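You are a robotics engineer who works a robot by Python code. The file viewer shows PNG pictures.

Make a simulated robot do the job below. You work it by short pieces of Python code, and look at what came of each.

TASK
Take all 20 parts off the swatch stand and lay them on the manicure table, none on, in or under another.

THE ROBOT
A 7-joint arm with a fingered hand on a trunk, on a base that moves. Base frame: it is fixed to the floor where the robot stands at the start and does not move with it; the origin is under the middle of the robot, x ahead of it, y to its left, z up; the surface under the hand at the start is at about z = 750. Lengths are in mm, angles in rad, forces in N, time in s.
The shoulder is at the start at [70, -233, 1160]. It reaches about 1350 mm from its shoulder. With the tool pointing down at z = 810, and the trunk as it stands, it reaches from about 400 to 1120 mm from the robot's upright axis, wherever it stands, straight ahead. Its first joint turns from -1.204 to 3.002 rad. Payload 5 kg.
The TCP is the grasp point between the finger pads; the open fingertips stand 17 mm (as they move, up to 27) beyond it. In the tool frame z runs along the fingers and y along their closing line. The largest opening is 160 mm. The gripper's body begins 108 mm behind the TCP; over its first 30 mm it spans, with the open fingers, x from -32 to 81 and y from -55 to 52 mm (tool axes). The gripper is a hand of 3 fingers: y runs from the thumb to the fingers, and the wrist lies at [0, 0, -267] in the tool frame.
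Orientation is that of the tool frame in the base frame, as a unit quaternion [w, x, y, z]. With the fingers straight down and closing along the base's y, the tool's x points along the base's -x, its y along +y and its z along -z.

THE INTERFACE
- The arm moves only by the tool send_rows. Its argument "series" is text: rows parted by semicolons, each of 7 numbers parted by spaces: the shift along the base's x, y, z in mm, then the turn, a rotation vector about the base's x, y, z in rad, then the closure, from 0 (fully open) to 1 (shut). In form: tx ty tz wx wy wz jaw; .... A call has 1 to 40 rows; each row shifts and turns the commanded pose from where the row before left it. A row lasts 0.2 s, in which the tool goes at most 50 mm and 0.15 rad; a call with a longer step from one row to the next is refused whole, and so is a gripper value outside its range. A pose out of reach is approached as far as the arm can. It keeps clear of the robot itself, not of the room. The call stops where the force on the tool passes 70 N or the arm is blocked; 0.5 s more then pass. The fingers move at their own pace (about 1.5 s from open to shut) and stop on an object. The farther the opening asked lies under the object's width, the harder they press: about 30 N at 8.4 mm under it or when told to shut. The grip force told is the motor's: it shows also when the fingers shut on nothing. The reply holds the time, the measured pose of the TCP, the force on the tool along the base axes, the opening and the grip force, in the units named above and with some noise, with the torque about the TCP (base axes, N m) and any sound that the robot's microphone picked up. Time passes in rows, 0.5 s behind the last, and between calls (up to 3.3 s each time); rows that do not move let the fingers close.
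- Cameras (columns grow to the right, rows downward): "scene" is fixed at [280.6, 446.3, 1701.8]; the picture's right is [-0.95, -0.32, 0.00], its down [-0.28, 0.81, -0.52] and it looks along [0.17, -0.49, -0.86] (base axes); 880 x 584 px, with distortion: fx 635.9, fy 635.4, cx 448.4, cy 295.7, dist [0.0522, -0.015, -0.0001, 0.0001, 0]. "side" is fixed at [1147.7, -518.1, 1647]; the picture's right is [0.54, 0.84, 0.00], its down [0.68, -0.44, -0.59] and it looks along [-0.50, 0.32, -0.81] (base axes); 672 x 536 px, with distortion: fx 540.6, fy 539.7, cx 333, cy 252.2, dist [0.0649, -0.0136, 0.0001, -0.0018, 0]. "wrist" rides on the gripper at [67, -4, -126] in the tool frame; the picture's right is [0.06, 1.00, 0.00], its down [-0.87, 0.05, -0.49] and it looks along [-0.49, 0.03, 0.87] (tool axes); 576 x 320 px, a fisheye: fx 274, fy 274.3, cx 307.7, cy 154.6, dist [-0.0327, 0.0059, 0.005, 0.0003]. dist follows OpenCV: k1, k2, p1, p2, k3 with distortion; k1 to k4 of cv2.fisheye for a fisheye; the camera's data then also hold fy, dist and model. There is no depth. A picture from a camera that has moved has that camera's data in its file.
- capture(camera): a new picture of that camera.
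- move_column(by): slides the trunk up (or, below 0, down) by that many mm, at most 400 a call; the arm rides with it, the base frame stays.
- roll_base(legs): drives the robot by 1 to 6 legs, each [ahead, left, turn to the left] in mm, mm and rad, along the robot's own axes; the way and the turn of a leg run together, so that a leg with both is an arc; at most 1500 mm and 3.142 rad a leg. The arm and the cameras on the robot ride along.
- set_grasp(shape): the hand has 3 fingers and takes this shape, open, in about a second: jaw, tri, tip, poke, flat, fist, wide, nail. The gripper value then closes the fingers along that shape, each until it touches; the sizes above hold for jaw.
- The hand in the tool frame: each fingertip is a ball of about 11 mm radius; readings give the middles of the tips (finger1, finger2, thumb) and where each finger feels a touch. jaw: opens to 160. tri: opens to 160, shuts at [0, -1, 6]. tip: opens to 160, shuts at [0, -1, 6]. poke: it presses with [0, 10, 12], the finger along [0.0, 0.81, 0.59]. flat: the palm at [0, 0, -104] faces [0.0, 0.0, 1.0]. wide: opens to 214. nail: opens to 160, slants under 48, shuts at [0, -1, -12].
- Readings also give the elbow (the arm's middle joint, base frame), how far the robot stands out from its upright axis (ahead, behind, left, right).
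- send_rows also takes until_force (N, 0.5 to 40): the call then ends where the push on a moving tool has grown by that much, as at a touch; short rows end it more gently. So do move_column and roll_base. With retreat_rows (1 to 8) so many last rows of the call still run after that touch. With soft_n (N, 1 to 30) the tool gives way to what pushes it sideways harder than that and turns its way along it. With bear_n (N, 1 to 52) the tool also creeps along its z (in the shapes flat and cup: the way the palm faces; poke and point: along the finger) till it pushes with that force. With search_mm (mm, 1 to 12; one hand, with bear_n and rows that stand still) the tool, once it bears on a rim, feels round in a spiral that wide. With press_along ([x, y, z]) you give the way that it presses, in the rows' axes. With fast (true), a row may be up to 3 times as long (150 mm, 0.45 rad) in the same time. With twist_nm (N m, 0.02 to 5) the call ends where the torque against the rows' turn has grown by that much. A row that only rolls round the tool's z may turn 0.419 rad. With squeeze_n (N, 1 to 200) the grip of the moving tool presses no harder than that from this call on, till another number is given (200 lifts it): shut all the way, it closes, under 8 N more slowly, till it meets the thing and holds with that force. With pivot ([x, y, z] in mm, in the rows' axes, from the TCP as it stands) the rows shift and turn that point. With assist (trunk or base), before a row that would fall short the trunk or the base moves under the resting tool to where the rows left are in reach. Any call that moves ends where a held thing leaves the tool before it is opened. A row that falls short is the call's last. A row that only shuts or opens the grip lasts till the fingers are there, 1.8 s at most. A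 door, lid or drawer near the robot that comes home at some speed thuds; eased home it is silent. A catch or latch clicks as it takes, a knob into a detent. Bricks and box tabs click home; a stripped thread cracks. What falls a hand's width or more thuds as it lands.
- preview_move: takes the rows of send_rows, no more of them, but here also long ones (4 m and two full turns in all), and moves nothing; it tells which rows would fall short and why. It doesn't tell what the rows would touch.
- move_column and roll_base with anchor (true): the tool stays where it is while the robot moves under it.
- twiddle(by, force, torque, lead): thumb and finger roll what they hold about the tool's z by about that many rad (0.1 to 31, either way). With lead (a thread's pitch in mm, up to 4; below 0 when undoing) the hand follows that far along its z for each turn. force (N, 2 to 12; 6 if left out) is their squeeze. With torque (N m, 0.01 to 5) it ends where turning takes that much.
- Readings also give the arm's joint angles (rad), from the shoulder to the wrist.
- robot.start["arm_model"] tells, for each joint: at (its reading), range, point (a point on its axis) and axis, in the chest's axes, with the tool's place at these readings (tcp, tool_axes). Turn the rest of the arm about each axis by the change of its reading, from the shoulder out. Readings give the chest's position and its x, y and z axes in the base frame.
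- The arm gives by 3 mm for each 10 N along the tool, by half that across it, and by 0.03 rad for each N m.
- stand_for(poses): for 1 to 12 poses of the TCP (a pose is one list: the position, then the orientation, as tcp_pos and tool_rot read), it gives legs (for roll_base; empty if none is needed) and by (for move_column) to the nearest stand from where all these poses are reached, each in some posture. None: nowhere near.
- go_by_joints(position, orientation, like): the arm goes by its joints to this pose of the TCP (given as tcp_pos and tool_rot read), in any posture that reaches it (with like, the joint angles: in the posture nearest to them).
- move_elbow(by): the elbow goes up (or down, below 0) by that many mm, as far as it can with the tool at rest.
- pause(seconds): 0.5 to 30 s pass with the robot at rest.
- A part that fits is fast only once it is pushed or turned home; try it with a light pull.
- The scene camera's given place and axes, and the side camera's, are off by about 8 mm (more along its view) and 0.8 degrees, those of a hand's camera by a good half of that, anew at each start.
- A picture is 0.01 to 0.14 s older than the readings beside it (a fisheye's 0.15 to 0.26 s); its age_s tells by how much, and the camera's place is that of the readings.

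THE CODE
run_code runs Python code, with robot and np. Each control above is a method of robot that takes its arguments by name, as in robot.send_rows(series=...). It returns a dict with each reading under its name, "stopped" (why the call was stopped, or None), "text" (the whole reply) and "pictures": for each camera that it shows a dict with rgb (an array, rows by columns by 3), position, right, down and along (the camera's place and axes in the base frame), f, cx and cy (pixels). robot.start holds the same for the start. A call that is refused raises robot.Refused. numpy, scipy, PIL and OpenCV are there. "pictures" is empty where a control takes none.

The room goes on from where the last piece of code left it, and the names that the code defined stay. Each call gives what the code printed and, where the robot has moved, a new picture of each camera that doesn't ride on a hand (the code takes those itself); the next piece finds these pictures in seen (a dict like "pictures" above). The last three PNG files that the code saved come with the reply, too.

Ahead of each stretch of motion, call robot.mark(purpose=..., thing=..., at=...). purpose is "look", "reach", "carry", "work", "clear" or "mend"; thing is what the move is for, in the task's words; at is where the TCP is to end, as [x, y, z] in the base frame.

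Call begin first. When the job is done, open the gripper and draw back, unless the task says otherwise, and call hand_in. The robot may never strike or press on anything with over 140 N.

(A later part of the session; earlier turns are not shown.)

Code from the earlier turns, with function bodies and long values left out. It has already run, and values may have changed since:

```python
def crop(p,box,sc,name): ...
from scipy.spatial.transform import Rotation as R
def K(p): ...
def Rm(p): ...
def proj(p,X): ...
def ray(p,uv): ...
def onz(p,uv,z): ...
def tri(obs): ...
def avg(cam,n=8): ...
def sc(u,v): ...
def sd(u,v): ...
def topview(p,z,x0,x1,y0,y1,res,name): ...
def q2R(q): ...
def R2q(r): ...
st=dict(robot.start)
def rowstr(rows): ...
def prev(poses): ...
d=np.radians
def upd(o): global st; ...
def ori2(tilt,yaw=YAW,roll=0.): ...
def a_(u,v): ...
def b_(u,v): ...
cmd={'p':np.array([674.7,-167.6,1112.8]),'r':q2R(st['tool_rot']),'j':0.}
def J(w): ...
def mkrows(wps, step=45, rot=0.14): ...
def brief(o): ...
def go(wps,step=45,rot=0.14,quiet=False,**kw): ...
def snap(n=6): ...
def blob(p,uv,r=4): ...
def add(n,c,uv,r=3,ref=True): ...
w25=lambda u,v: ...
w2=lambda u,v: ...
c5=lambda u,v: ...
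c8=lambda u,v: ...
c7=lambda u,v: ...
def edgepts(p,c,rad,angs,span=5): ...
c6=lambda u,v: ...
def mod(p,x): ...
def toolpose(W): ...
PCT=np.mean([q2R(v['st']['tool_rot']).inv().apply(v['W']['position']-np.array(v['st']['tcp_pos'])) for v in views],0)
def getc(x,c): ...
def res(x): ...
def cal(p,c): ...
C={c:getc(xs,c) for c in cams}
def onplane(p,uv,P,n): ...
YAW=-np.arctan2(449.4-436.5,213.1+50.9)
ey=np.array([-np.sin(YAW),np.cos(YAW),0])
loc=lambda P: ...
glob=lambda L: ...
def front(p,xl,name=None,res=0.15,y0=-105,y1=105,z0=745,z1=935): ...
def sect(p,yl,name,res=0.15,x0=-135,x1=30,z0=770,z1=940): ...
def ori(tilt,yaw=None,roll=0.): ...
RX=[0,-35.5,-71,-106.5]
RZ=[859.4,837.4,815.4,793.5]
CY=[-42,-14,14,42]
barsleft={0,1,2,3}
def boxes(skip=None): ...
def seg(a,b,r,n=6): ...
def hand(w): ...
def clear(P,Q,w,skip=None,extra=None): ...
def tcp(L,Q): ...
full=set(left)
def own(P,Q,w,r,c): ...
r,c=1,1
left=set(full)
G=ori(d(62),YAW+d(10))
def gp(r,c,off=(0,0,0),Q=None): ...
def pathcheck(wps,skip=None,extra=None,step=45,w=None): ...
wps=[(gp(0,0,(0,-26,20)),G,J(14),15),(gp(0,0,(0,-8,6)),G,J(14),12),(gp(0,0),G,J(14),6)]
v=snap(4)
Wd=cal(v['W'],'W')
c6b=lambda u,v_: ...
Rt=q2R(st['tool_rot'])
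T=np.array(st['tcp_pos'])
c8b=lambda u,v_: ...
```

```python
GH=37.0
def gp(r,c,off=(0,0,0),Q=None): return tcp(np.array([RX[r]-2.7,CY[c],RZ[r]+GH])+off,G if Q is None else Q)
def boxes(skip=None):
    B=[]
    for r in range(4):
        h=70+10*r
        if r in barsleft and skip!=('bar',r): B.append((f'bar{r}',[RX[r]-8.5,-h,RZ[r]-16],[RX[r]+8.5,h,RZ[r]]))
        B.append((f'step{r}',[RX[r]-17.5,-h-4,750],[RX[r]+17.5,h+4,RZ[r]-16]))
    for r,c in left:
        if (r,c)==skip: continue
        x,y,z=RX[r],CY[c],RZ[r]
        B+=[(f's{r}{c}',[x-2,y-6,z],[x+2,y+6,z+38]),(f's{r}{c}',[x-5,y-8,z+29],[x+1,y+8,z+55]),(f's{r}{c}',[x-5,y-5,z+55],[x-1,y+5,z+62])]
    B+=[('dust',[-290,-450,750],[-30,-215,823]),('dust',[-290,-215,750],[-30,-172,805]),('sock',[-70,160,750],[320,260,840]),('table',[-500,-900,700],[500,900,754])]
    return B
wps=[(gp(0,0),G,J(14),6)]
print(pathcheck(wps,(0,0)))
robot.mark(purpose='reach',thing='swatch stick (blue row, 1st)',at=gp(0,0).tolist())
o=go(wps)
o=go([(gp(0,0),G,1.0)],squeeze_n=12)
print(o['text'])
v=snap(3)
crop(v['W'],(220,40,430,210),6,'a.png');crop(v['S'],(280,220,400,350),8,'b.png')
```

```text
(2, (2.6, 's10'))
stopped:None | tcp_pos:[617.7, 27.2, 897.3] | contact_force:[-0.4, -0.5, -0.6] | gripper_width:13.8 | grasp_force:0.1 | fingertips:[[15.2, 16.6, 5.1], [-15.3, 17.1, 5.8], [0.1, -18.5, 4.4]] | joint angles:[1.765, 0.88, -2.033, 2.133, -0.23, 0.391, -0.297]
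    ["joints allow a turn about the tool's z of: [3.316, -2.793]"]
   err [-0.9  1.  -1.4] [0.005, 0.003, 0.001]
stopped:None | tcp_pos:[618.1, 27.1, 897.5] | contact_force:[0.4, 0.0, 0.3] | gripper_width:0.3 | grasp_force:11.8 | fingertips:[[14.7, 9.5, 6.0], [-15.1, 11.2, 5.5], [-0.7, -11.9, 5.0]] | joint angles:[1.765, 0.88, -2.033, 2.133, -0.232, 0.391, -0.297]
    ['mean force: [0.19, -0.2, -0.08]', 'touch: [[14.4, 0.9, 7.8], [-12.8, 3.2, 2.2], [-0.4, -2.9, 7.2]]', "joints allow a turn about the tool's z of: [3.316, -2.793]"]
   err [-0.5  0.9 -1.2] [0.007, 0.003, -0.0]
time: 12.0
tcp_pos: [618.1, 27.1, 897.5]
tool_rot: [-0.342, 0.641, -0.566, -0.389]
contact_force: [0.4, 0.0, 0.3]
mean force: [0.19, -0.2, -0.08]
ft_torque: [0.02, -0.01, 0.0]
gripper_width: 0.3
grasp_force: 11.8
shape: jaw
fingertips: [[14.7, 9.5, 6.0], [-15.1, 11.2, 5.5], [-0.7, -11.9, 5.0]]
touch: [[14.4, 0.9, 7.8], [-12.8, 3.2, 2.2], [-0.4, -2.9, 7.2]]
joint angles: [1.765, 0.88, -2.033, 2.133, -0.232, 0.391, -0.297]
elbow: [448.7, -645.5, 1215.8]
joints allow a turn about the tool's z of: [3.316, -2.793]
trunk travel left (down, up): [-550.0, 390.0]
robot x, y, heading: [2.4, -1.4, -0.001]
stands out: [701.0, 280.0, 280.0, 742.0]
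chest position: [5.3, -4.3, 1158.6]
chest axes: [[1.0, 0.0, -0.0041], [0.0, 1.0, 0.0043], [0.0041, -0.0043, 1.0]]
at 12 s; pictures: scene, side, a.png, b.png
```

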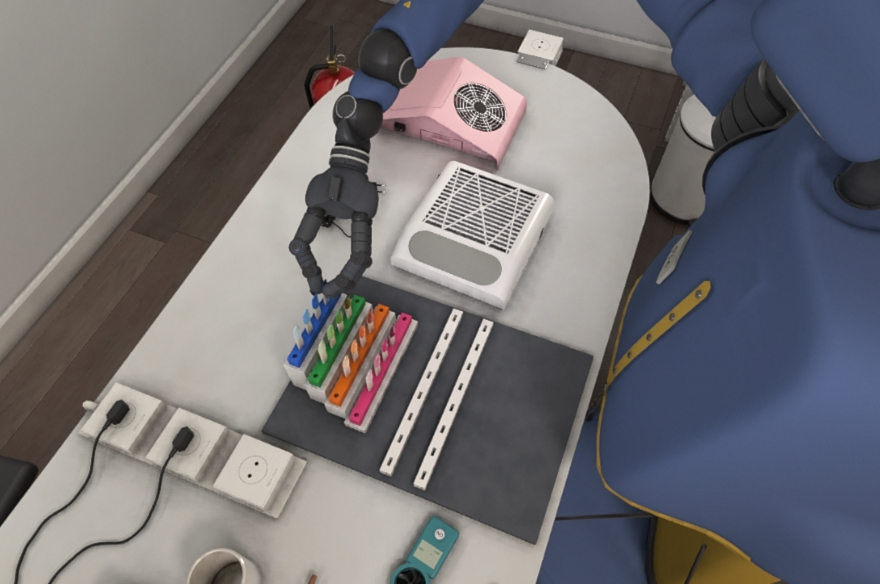

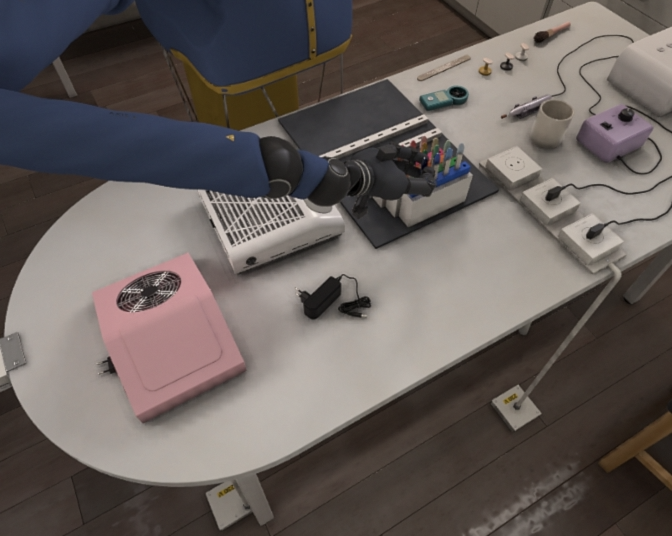

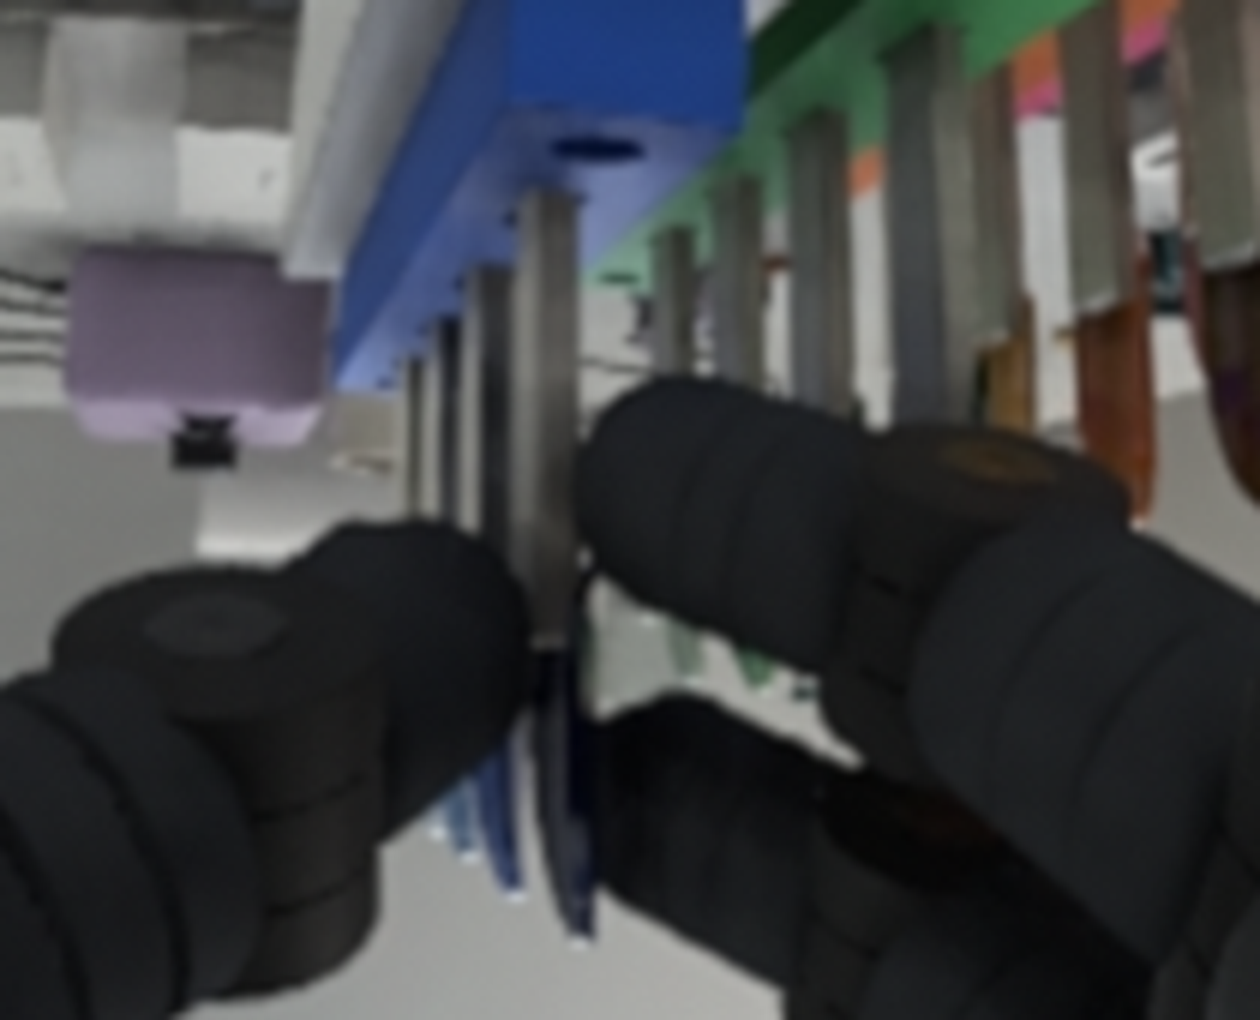

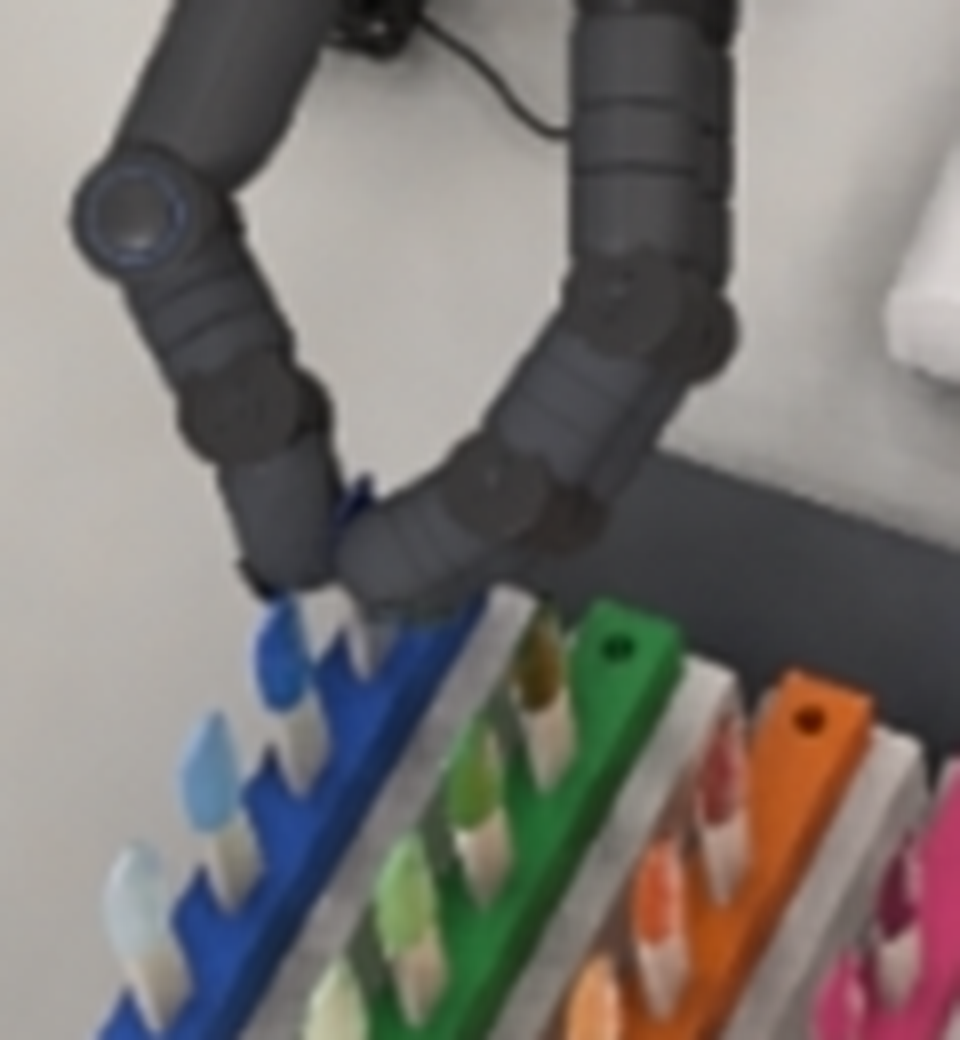

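```python
robot.mark(purpose='carry',thing='swatch stick (blue row, 1st)',at=[850,175,780])
o=go([(gp(0,0,(0,0,24)),G,1.0,5)],until_force=10)
v=snap(3)
crop(v['W'],(220,0,430,210),5,'a.png');crop(v['S'],(280,200,400,350),7,'b.png');crop(v['D'],(360,120,480,220),8,'c.png')
```

```text
stopped:None | tcp_pos:[617.4, 26.5, 922.5] | contact_force:[-0.5, -0.2, 0.2] | gripper_width:0.7 | grasp_force:12.3 | fingertips:[[14.7, 9.5, 6.0], [-15.4, 10.1, 6.8], [-0.7, -11.9, 5.0]] | joint angles:[1.789, 0.888, -2.007, 2.142, -0.251, 0.403, -0.265]
    ['touch: [[15.3, 2.8, 7.7], [-13.1, 3.1, 2.4], [0.6, -3.2, 6.8]]', "joints allow a turn about the tool's z of: [3.316, -2.793]"]
   err [-1.2  0.3 -0.2] [0.005, 0.003, 0.001]
at 14 s; pictures: scene, side, a.png, b.png, c.png
```

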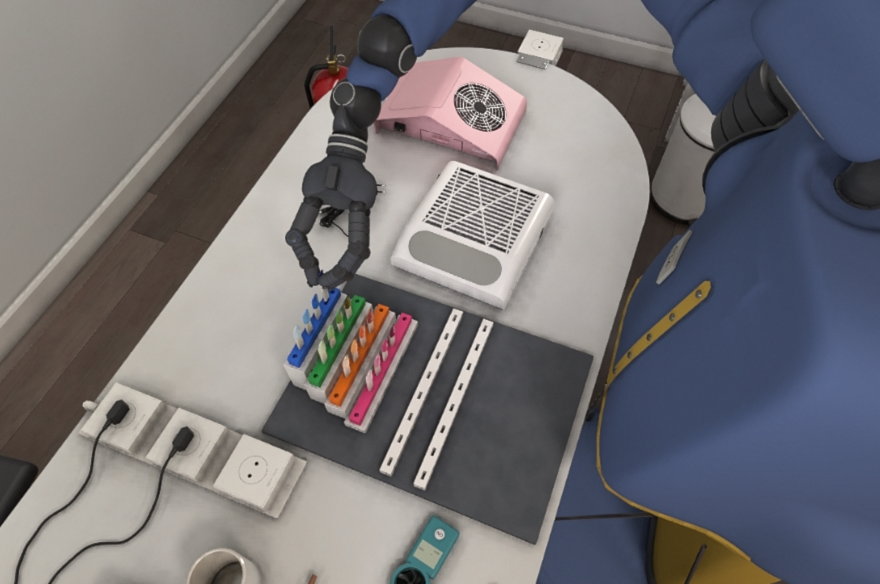

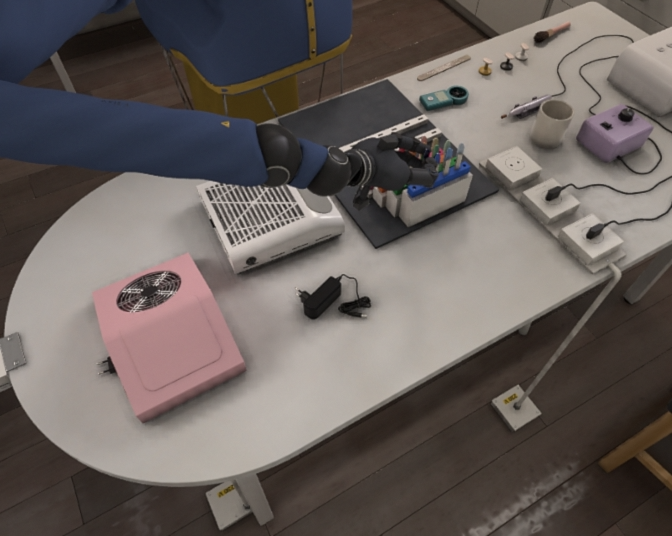

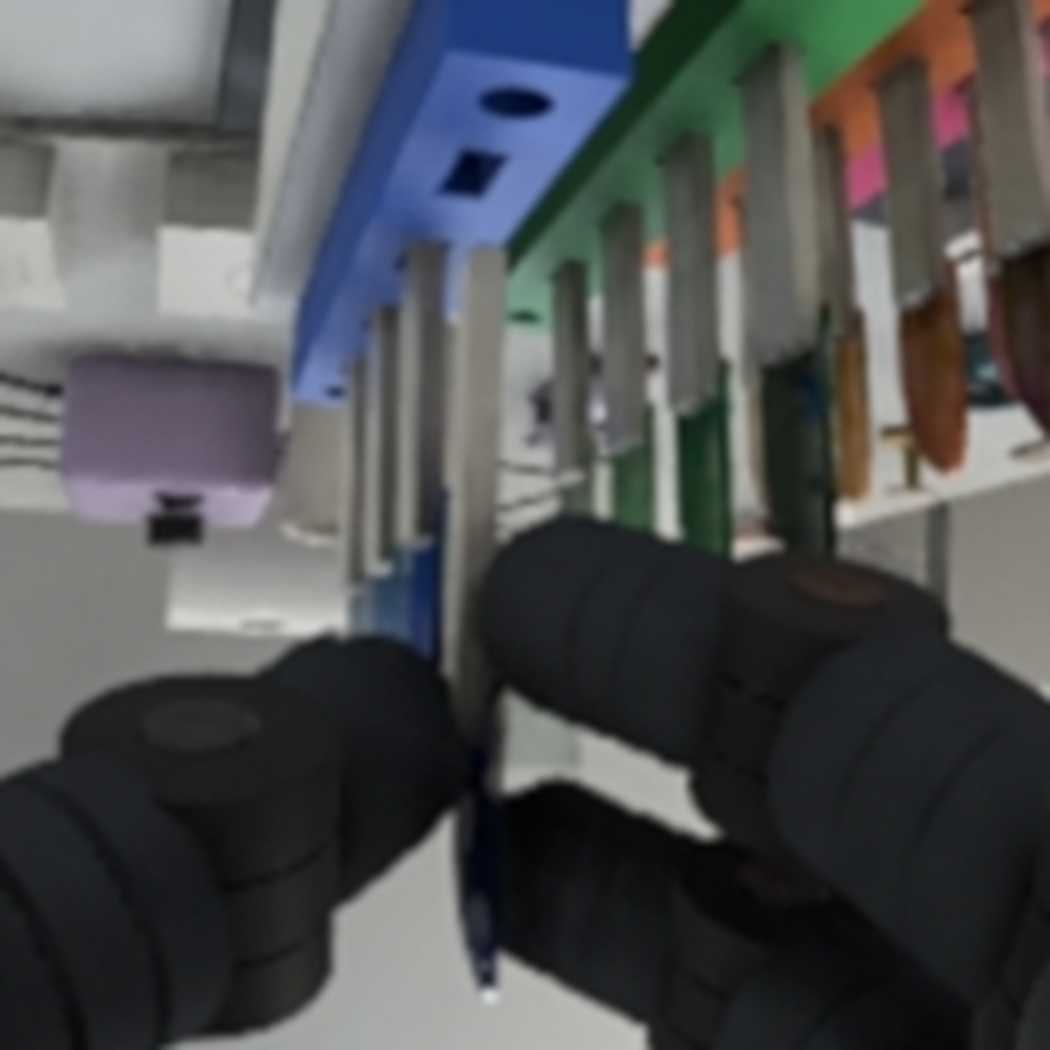

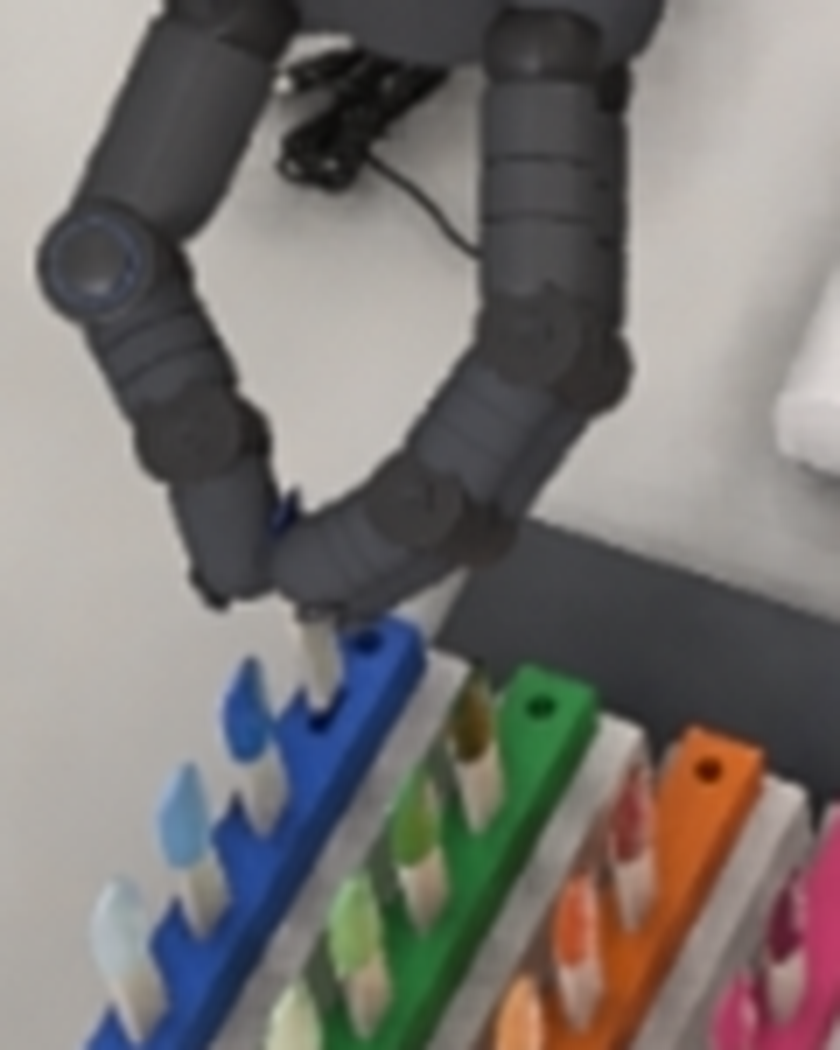

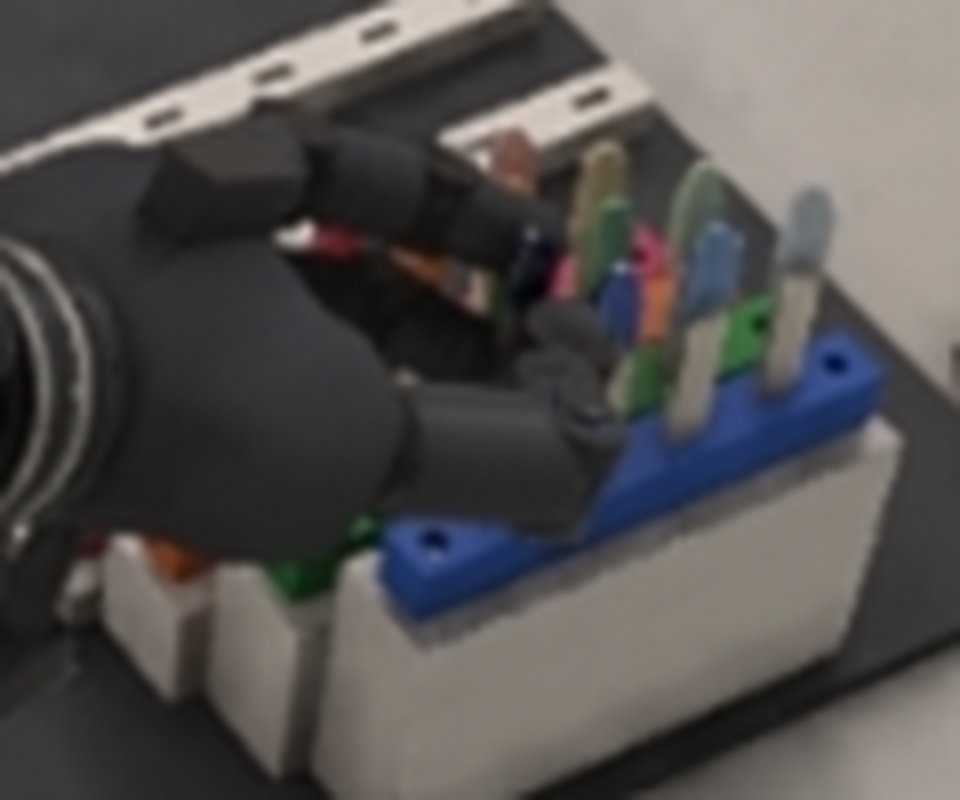

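```python
We=cal(v['W'],'W');c5b=lambda u,v_:np.array([220+u/5-0.5,v_/5-0.5])
Pb=onplane(We,c5b(486,248),glob([0,-48,0]),ey)[0];print(loc(Pb),loc(onplane(We,c5b(488,1000),glob([0,-42,0]),ey)[0]),loc(onplane(We,c5b(515,102),glob([0,-60.6,0]),ey)[0]))
c7s=lambda u,v_:np.array([280+u/7-0.5,200+v_/7-0.5])
print(loc(tri([(We,c5b(486,248)),(C['S'],c7s(340,685))])[0]))
# stick as spheres in the tool frame
def stickS(Lb=12):
    P=gp(0,0);pts=[]
    for z in np.linspace(RZ[0]-Lb+2,RZ[0]+58,12):
        for y in (-4,4): pts.append([*G.inv().apply(glob([0 if z<890 else -2,CY[0]+y,z])-P),2.5 if z<886 else 4])
    return np.array(pts)
STK=stickS()
TZ=755.
for be in (5,8,10,12,15):
    Q=ori(d(-be),YAW);
    zs=(Q.apply(STK[:,:3])[:,2]-STK[:,3]).min();H=hand(2);zh=(Q.apply(H[:,:3])[:,2]-H[:,3]).min();print(be,zs,zh)
```

```text
[ -0.2 -48.  869.7] [ -5.9 -42.  947.1] [  0.4 -60.6 858.6]
[ -2.2 -44.  867.8]
5 -29.039839021009843 -18.584504329765345
8 -26.787378433457935 -19.329204926850405
10 -25.248365900419703 -19.813569183077206
12 -23.681637987648955 -20.287560966669226
15 -21.283763979488487 -20.977840634272223
at 14 s; pictures: none, as the robot has not moved
```

```python
STK=stickS(13.5)
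from math import comb
def bez(ctrl,t):
    c=np.array(ctrl,float);n=len(c)-1
    return sum(comb(n,i)*((1-t)**(n-i)*t**i)[:,None]*c[i] for i in range(n+1))
def arc(ctrl,Q0,Q1,j0,j1,r0=0.,r1=1.,vmax=44,v0=0.5,v1=0.3,jf=(0.,1.)):
    # ctrl: TCP control points in the base frame; gives one waypoint a row
    t=np.linspace(0,1,300);P=bez(ctrl,t);s=np.r_[0,np.cumsum(np.linalg.norm(np.diff(P,axis=0),axis=1))]
    rv=(Q1*Q0.inv()).as_rotvec();ang=np.linalg.norm(rv)
    for N in range(2,39):
        u=(np.arange(N)+.5)/N
        w=np.minimum(1,np.minimum(v0+(1-v0)*u/.25,v1+(1-v1)*(1-u)/.3));w=w/w.sum()
        f=np.clip((np.arange(1,N+1)/N-r0)/(r1-r0),0,1)
        if w.max()*s[-1]<=vmax and np.diff(np.r_[0,f]).max()*ang<=0.139: break
    ss=np.cumsum(w)*s[-1];fj=np.clip((np.arange(1,N+1)/N-jf[0])/(jf[1]-jf[0]),0,1)
    return [(np.array([np.interp(a,s,P[:,k]) for k in range(3)]),R.from_rotvec(rv*b)*Q0,j0+(j1-j0)*c_,49) for a,b,c_ in zip(ss,f,fj)]
PL=ori(d(-10),YAW)
def pp(x,y,z): P=glob([x,y,0]);P[2]=z;return P
def carry(Pend,P0=None):
    P0=cmd['p'] if P0 is None else P0
    L0=loc(P0);L1=loc(Pend)
    return arc([P0,glob([L0[0]+45,L0[1]-8,945]),glob([L1[0]+10,L1[1],900]),Pend],G,PL,1,1,0,.92)
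Pend=pp(225,95,792)
wps=carry(Pend);left.discard((0,0))
print(pathcheck(wps,None,STK,w=2));print(prev([(w[0],w[1]) for w in wps])['text'])
robot.mark(purpose='carry',thing='swatch stick (blue row, 1st)',at=pp(225,95,781).tolist())
o=go(wps)
v=snap(3)
crop(v['W'],(180,0,470,220),4,'a.png');crop(v['S'],(100,220,300,400),5,'b.png');crop(v['D'],(470,170,610,310),7,'c.png')
```

```text
(10, (8.4, 's01'))
every row is in reach
fingertips at the last pose, as now bent (base frame): [[842.0, 141.0, 789.0], [843.0, 170.0, 783.0], [864.0, 155.0, 787.0]]
stopped:None | tcp_pos:[851.3, 157.9, 791.3] | contact_force:[-0.4, 1.0, -0.4] | gripper_width:0.1 | grasp_force:8.9 | fingertips:[[15.0, 10.5, 6.8], [-14.7, 10.7, 6.6], [-0.7, -11.9, 5.0]] | joint angles:[1.864, -0.166, -2.168, 1.157, -1.258, 0.48, -0.244]
    ['touch: [[14.1, 0.4, 7.1], [-12.6, 3.3, 2.8], [0.9, -3.0, 5.9]]', "joints allow a turn about the tool's z of: [3.316, -2.967]"]
   err [-0.8  1.6 -0.7] [0.007, 0.001, 0.002]
at 17 s; pictures: scene, side, a.png, b.png, c.png
```

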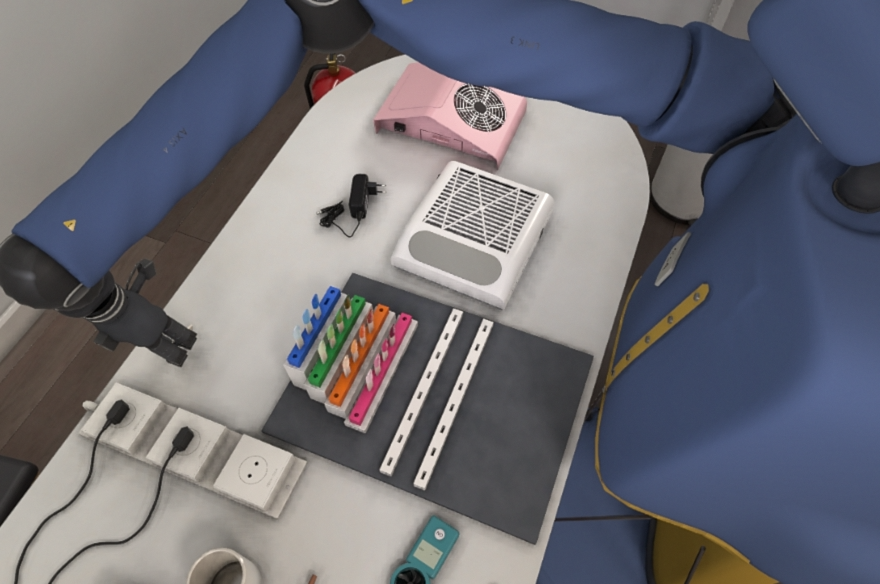

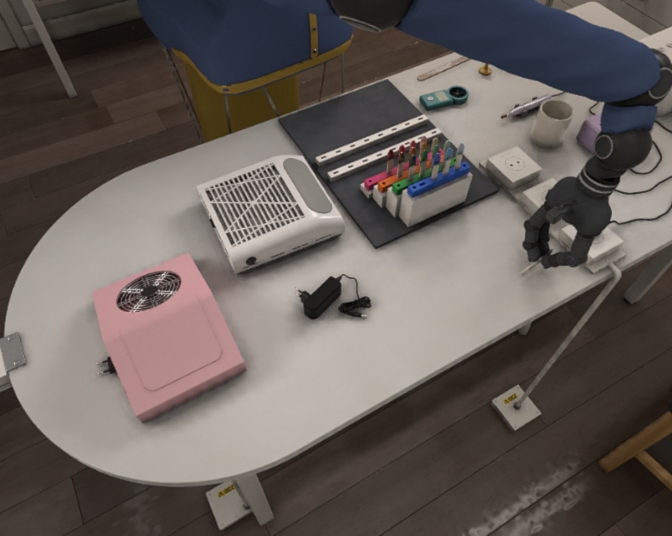

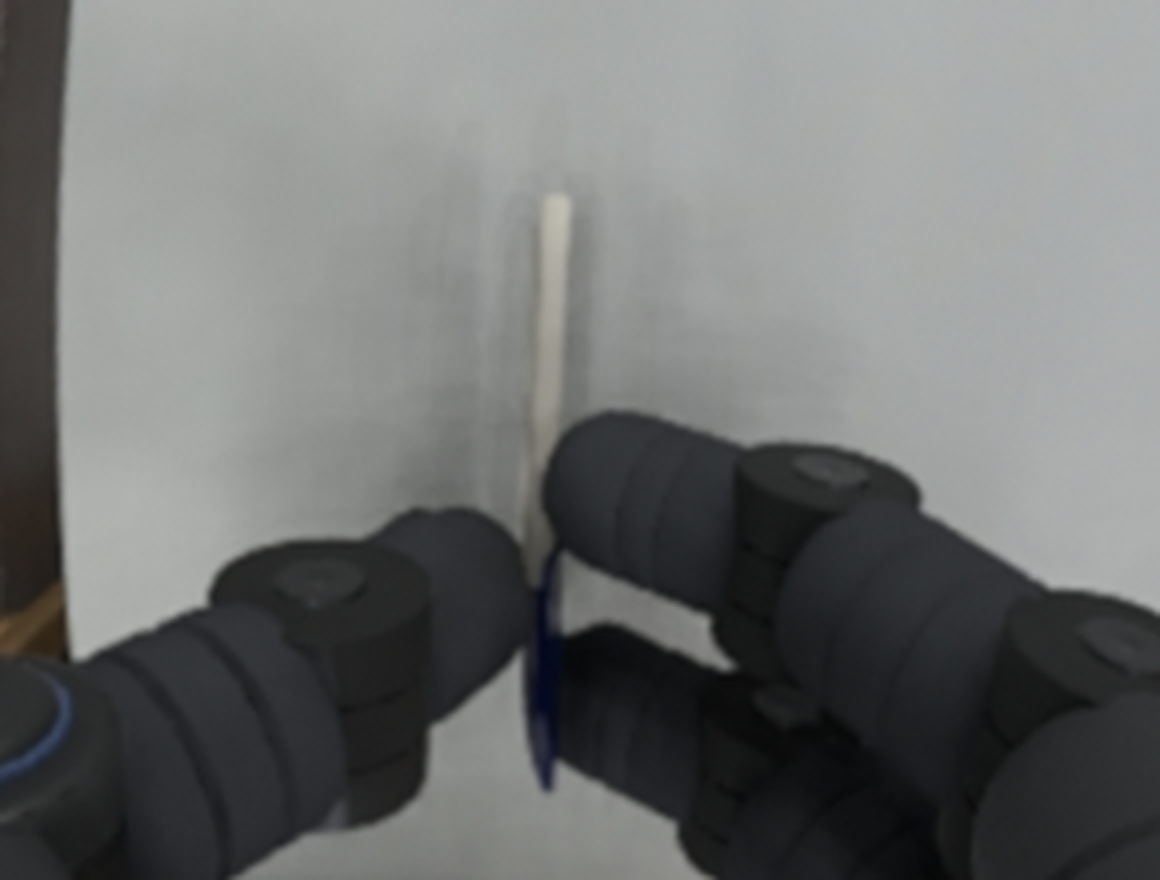

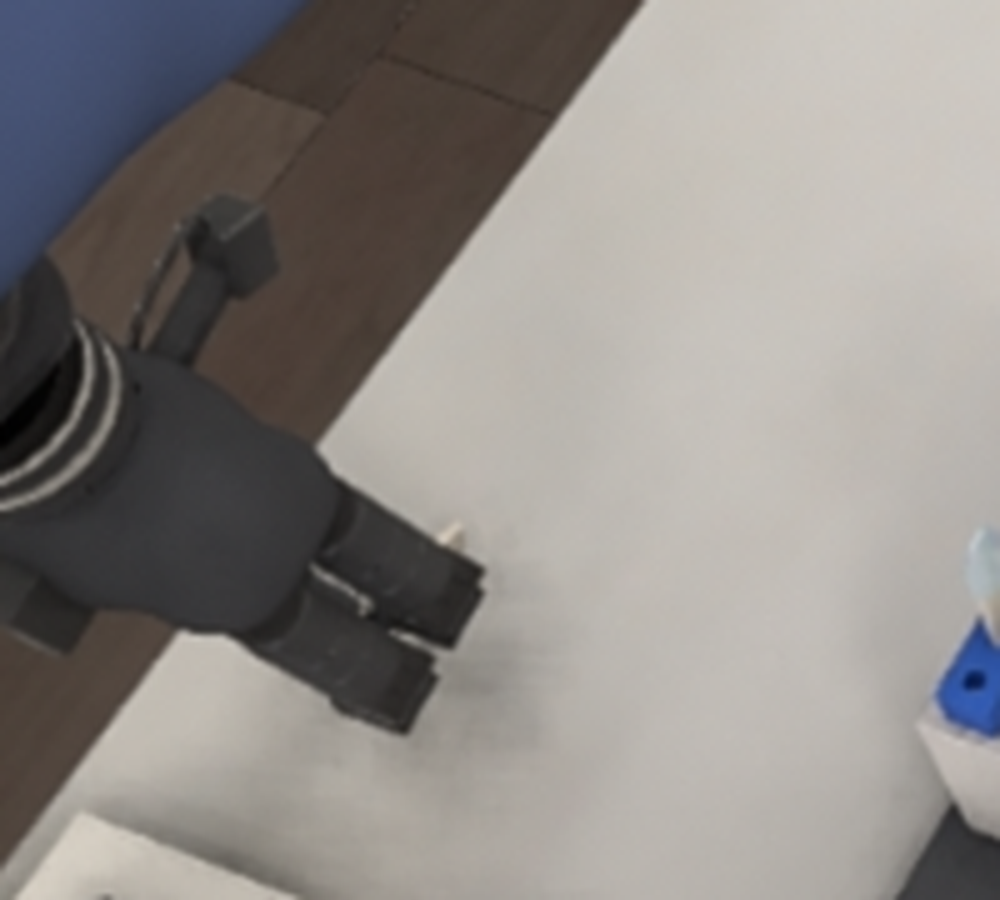

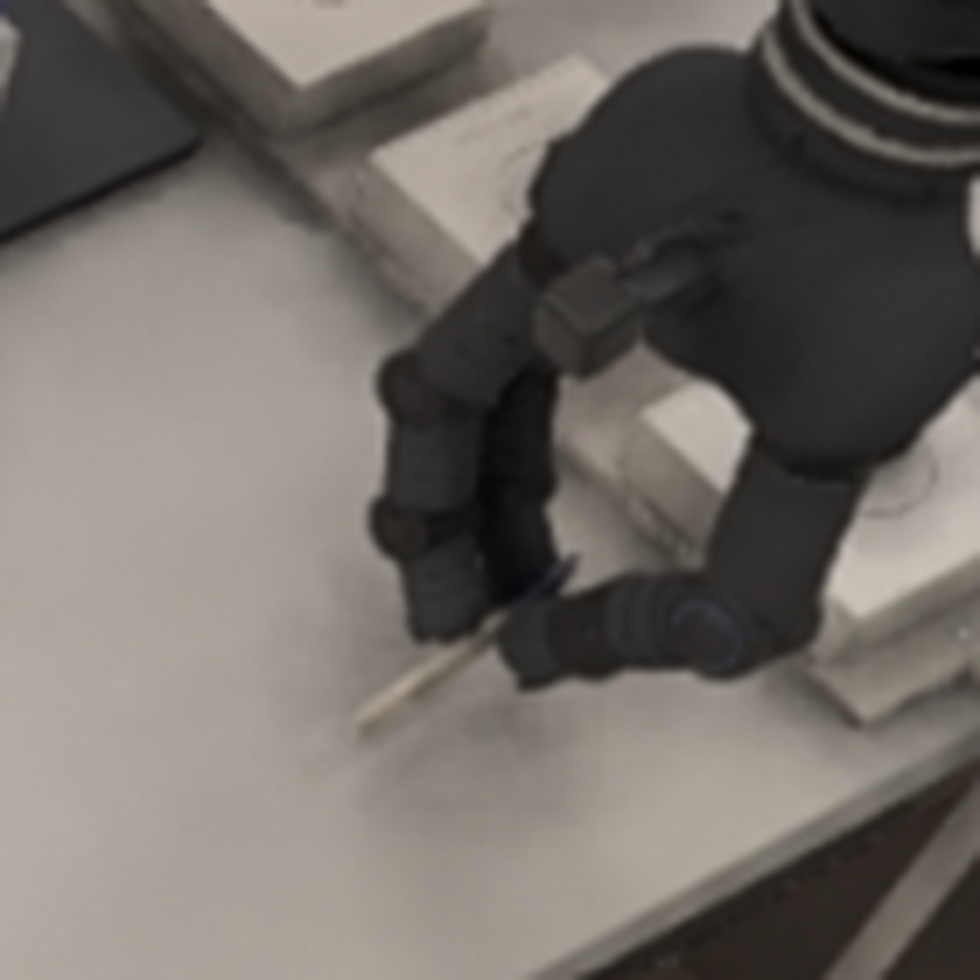

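```python
o=go([(pp(225,95,777),PL,1.0,1.5)],until_force=1.5)
print(o['text'])
v=snap(3)
crop(v['W'],(180,0,470,220),4,'a.png');crop(v['D'],(490,220,590,300),9,'c.png')
```

```text
stopped:None | tcp_pos:[851.7, 156.3, 776.3] | contact_force:[-0.4, 0.4, 1.0] | gripper_width:0.1 | grasp_force:8.4 | fingertips:[[15.2, 10.1, 5.8], [-14.7, 10.7, 6.6], [-0.7, -11.9, 5.0]] | joint angles:[1.847, -0.173, -2.178, 1.148, -1.255, 0.468, -0.244]
    ['touch: [[15.4, 0.8, 7.1], [-14.2, 3.5, 4.0], [1.4, -3.5, 6.0]]', "joints allow a turn about the tool's z of: [3.316, -2.967]"]
   err [-0.4  0.  -0.7] [-0.002, 0.0, 0.002]
time: 19.7
tcp_pos: [851.7, 156.3, 776.3]
tool_rot: [-0.064, -0.688, 0.721, -0.061]
contact_force: [-0.4, 0.4, 1.0]
ft_torque: [-0.06, -0.01, -0.03]
gripper_width: 0.1
grasp_force: 8.4
shape: jaw
fingertips: [[15.2, 10.1, 5.8], [-14.7, 10.7, 6.6], [-0.7, -11.9, 5.0]]
touch: [[15.4, 0.8, 7.1], [-14.2, 3.5, 4.0], [1.4, -3.5, 6.0]]
joint angles: [1.847, -0.173, -2.178, 1.148, -1.255, 0.468, -0.244]
elbow: [604.5, -105.5, 1285.6]
joints allow a turn about the tool's z of: [3.316, -2.967]
trunk travel left (down, up): [-550.0, 390.0]
robot x, y, heading: [2.4, -1.4, -0.001]
stands out: [921.0, 280.0, 294.0, 314.0]
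chest position: [6.0, -0.6, 1157.9]
chest axes: [[1.0, 0.0, -0.0054], [0.0, 1.0, 0.0005], [0.0054, -0.0005, 1.0]]
at 20 s; pictures: scene, side, a.png, c.png
```

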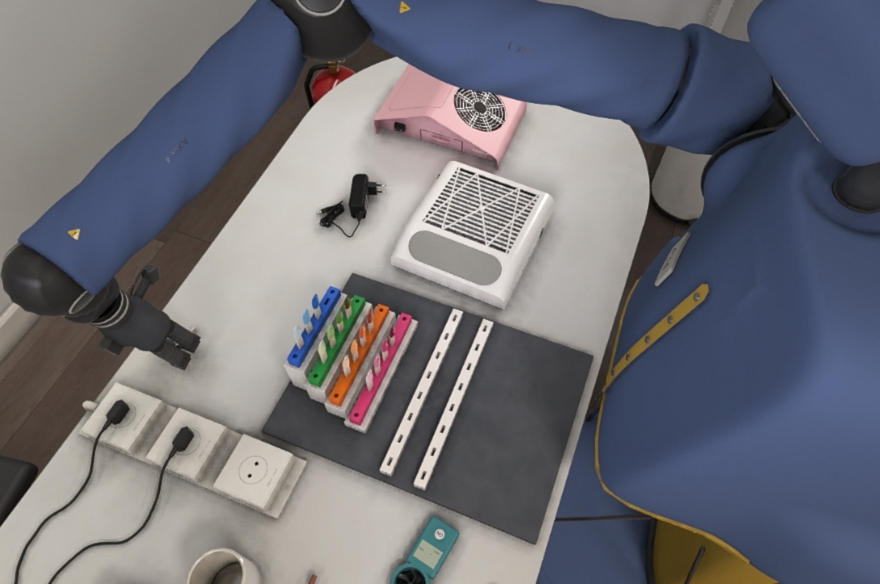

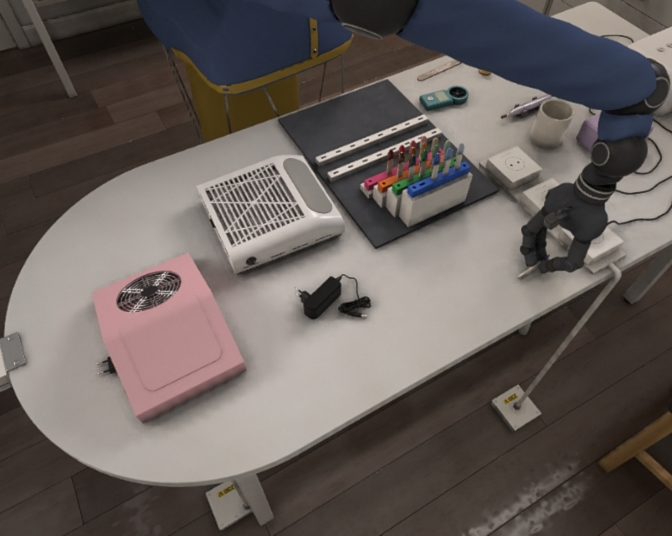

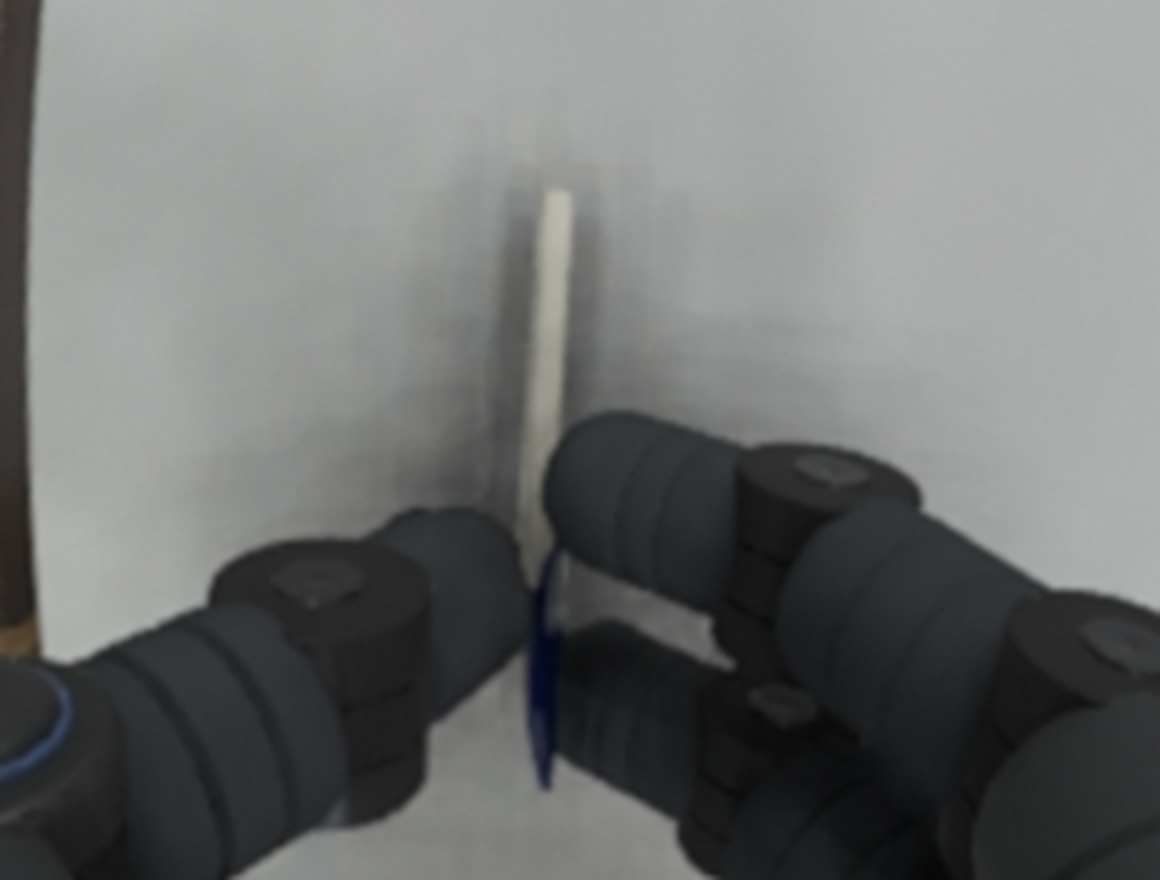

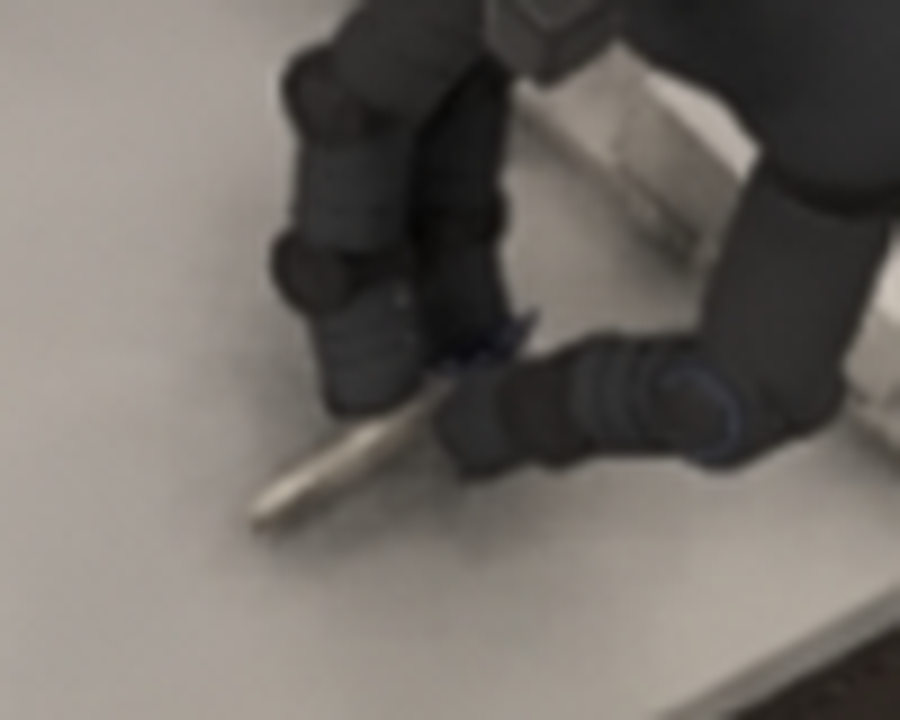

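```python
robot.mark(purpose='clear',thing='swatch stick (blue row, 1st)',at=pp(225,95,800).tolist())
o=go([(cmd['p'],PL,J(14))])
w_rel=robot.capture(camera='wrist')['pictures']['wrist']
def back(r,c,G_=None):
    G_=G if G_ is None else G_
    P0=cmd['p'];L0=loc(P0);pre=gp(r,c,(0,-20,12),G_);Lp=loc(pre)
    best=None
    for zt in (900,930,960,990):
      for dy in (20,40):
        for dx in (0,30,60):
          w=arc([P0,glob([L0[0]+8,L0[1],930]),glob([Lp[0]+dx,Lp[1]-dy,zt]),pre],cmd['r'],G_,J(14),J(14),0.08,.93,v0=.35,v1=.3)
          w+=[(gp(r,c,(0,-9,4),G_),G_,J(14),49),(gp(r,c,(0,-2.5,1),G_),G_,J(14),49),(gp(r,c,(0,0,0),G_),G_,J(14),49)]
          p=P0;q=cmd['r'];cl=[]
          for i,ww in enumerate(w[:-3]):
              for t in (.5,1):
                  cc=clear(p+(ww[0]-p)*t,R.from_rotvec((ww[1]*q.inv()).as_rotvec()*t)*q,14)
                  cl.append([x for x in cc if x[1]!='table'][0][0])
              p,q=ww[0],ww[1]
          ln=sum(np.linalg.norm(a[0]-b[0]) for a,b in zip(w[1:],w))
          sc_=min(min(cl),9)*20-ln*.3-len(w)*5
          if best is None or sc_>best[0]: best=(sc_,w,min(cl),(zt,dy,dx),ln)
    print('back',best[2:],len(best[1]));return best[1]
wps=back(1,0);print(pathcheck(wps[0:],(1,0)))
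robot.mark(purpose='reach',thing='swatch stick (green row, 1st)',at=gp(1,0).tolist())
o=go(wps)
v=snap(3)
crop(w_rel,(180,0,470,220),3,'a.png');crop(v['W'],(220,40,430,210),5,'b.png');topview(cal(v['S'],'S'),757,650,950,-150,250,0.35,'c.png')
```

```text
stopped:None | tcp_pos:[851.6, 156.1, 776.3] | contact_force:[0.0, -0.5, -0.5] | gripper_width:13.3 | grasp_force:0.1 | fingertips:[[14.8, 16.4, 6.0], [-15.5, 17.3, 5.7], [0.2, -19.0, 4.9]] | joint angles:[1.847, -0.171, -2.176, 1.15, -1.255, 0.468, -0.243]
    ['mean force: [0.11, 0.21, 0.21]', "joints allow a turn about the tool's z of: [3.316, -2.967]"]
   err [-0.5 -0.2 -0.7] [-0.001, 0.002, 0.002]
back (6.4, (960, 40, 0), np.float64(405.5432299382383)) 15
(15, (2.6, 's20'))
stopped:None | tcp_pos:[582.2, 27.4, 874.6] | contact_force:[-0.9, 0.6, -1.0] | gripper_width:13.7 | grasp_force:0.0 | fingertips:[[14.8, 16.4, 6.0], [-15.5, 17.3, 5.7], [0.2, -19.0, 4.9]] | joint angles:[1.59, 0.934, -1.845, 2.196, -0.365, 0.319, -0.358]
    ["joints allow a turn about the tool's z of: [3.316, -2.618]"]
   err [-0.9 -0.5 -2.1] [0.002, -0.002, 0.004]
at 24 s; pictures: scene, side, a.png, b.png, c.png
```

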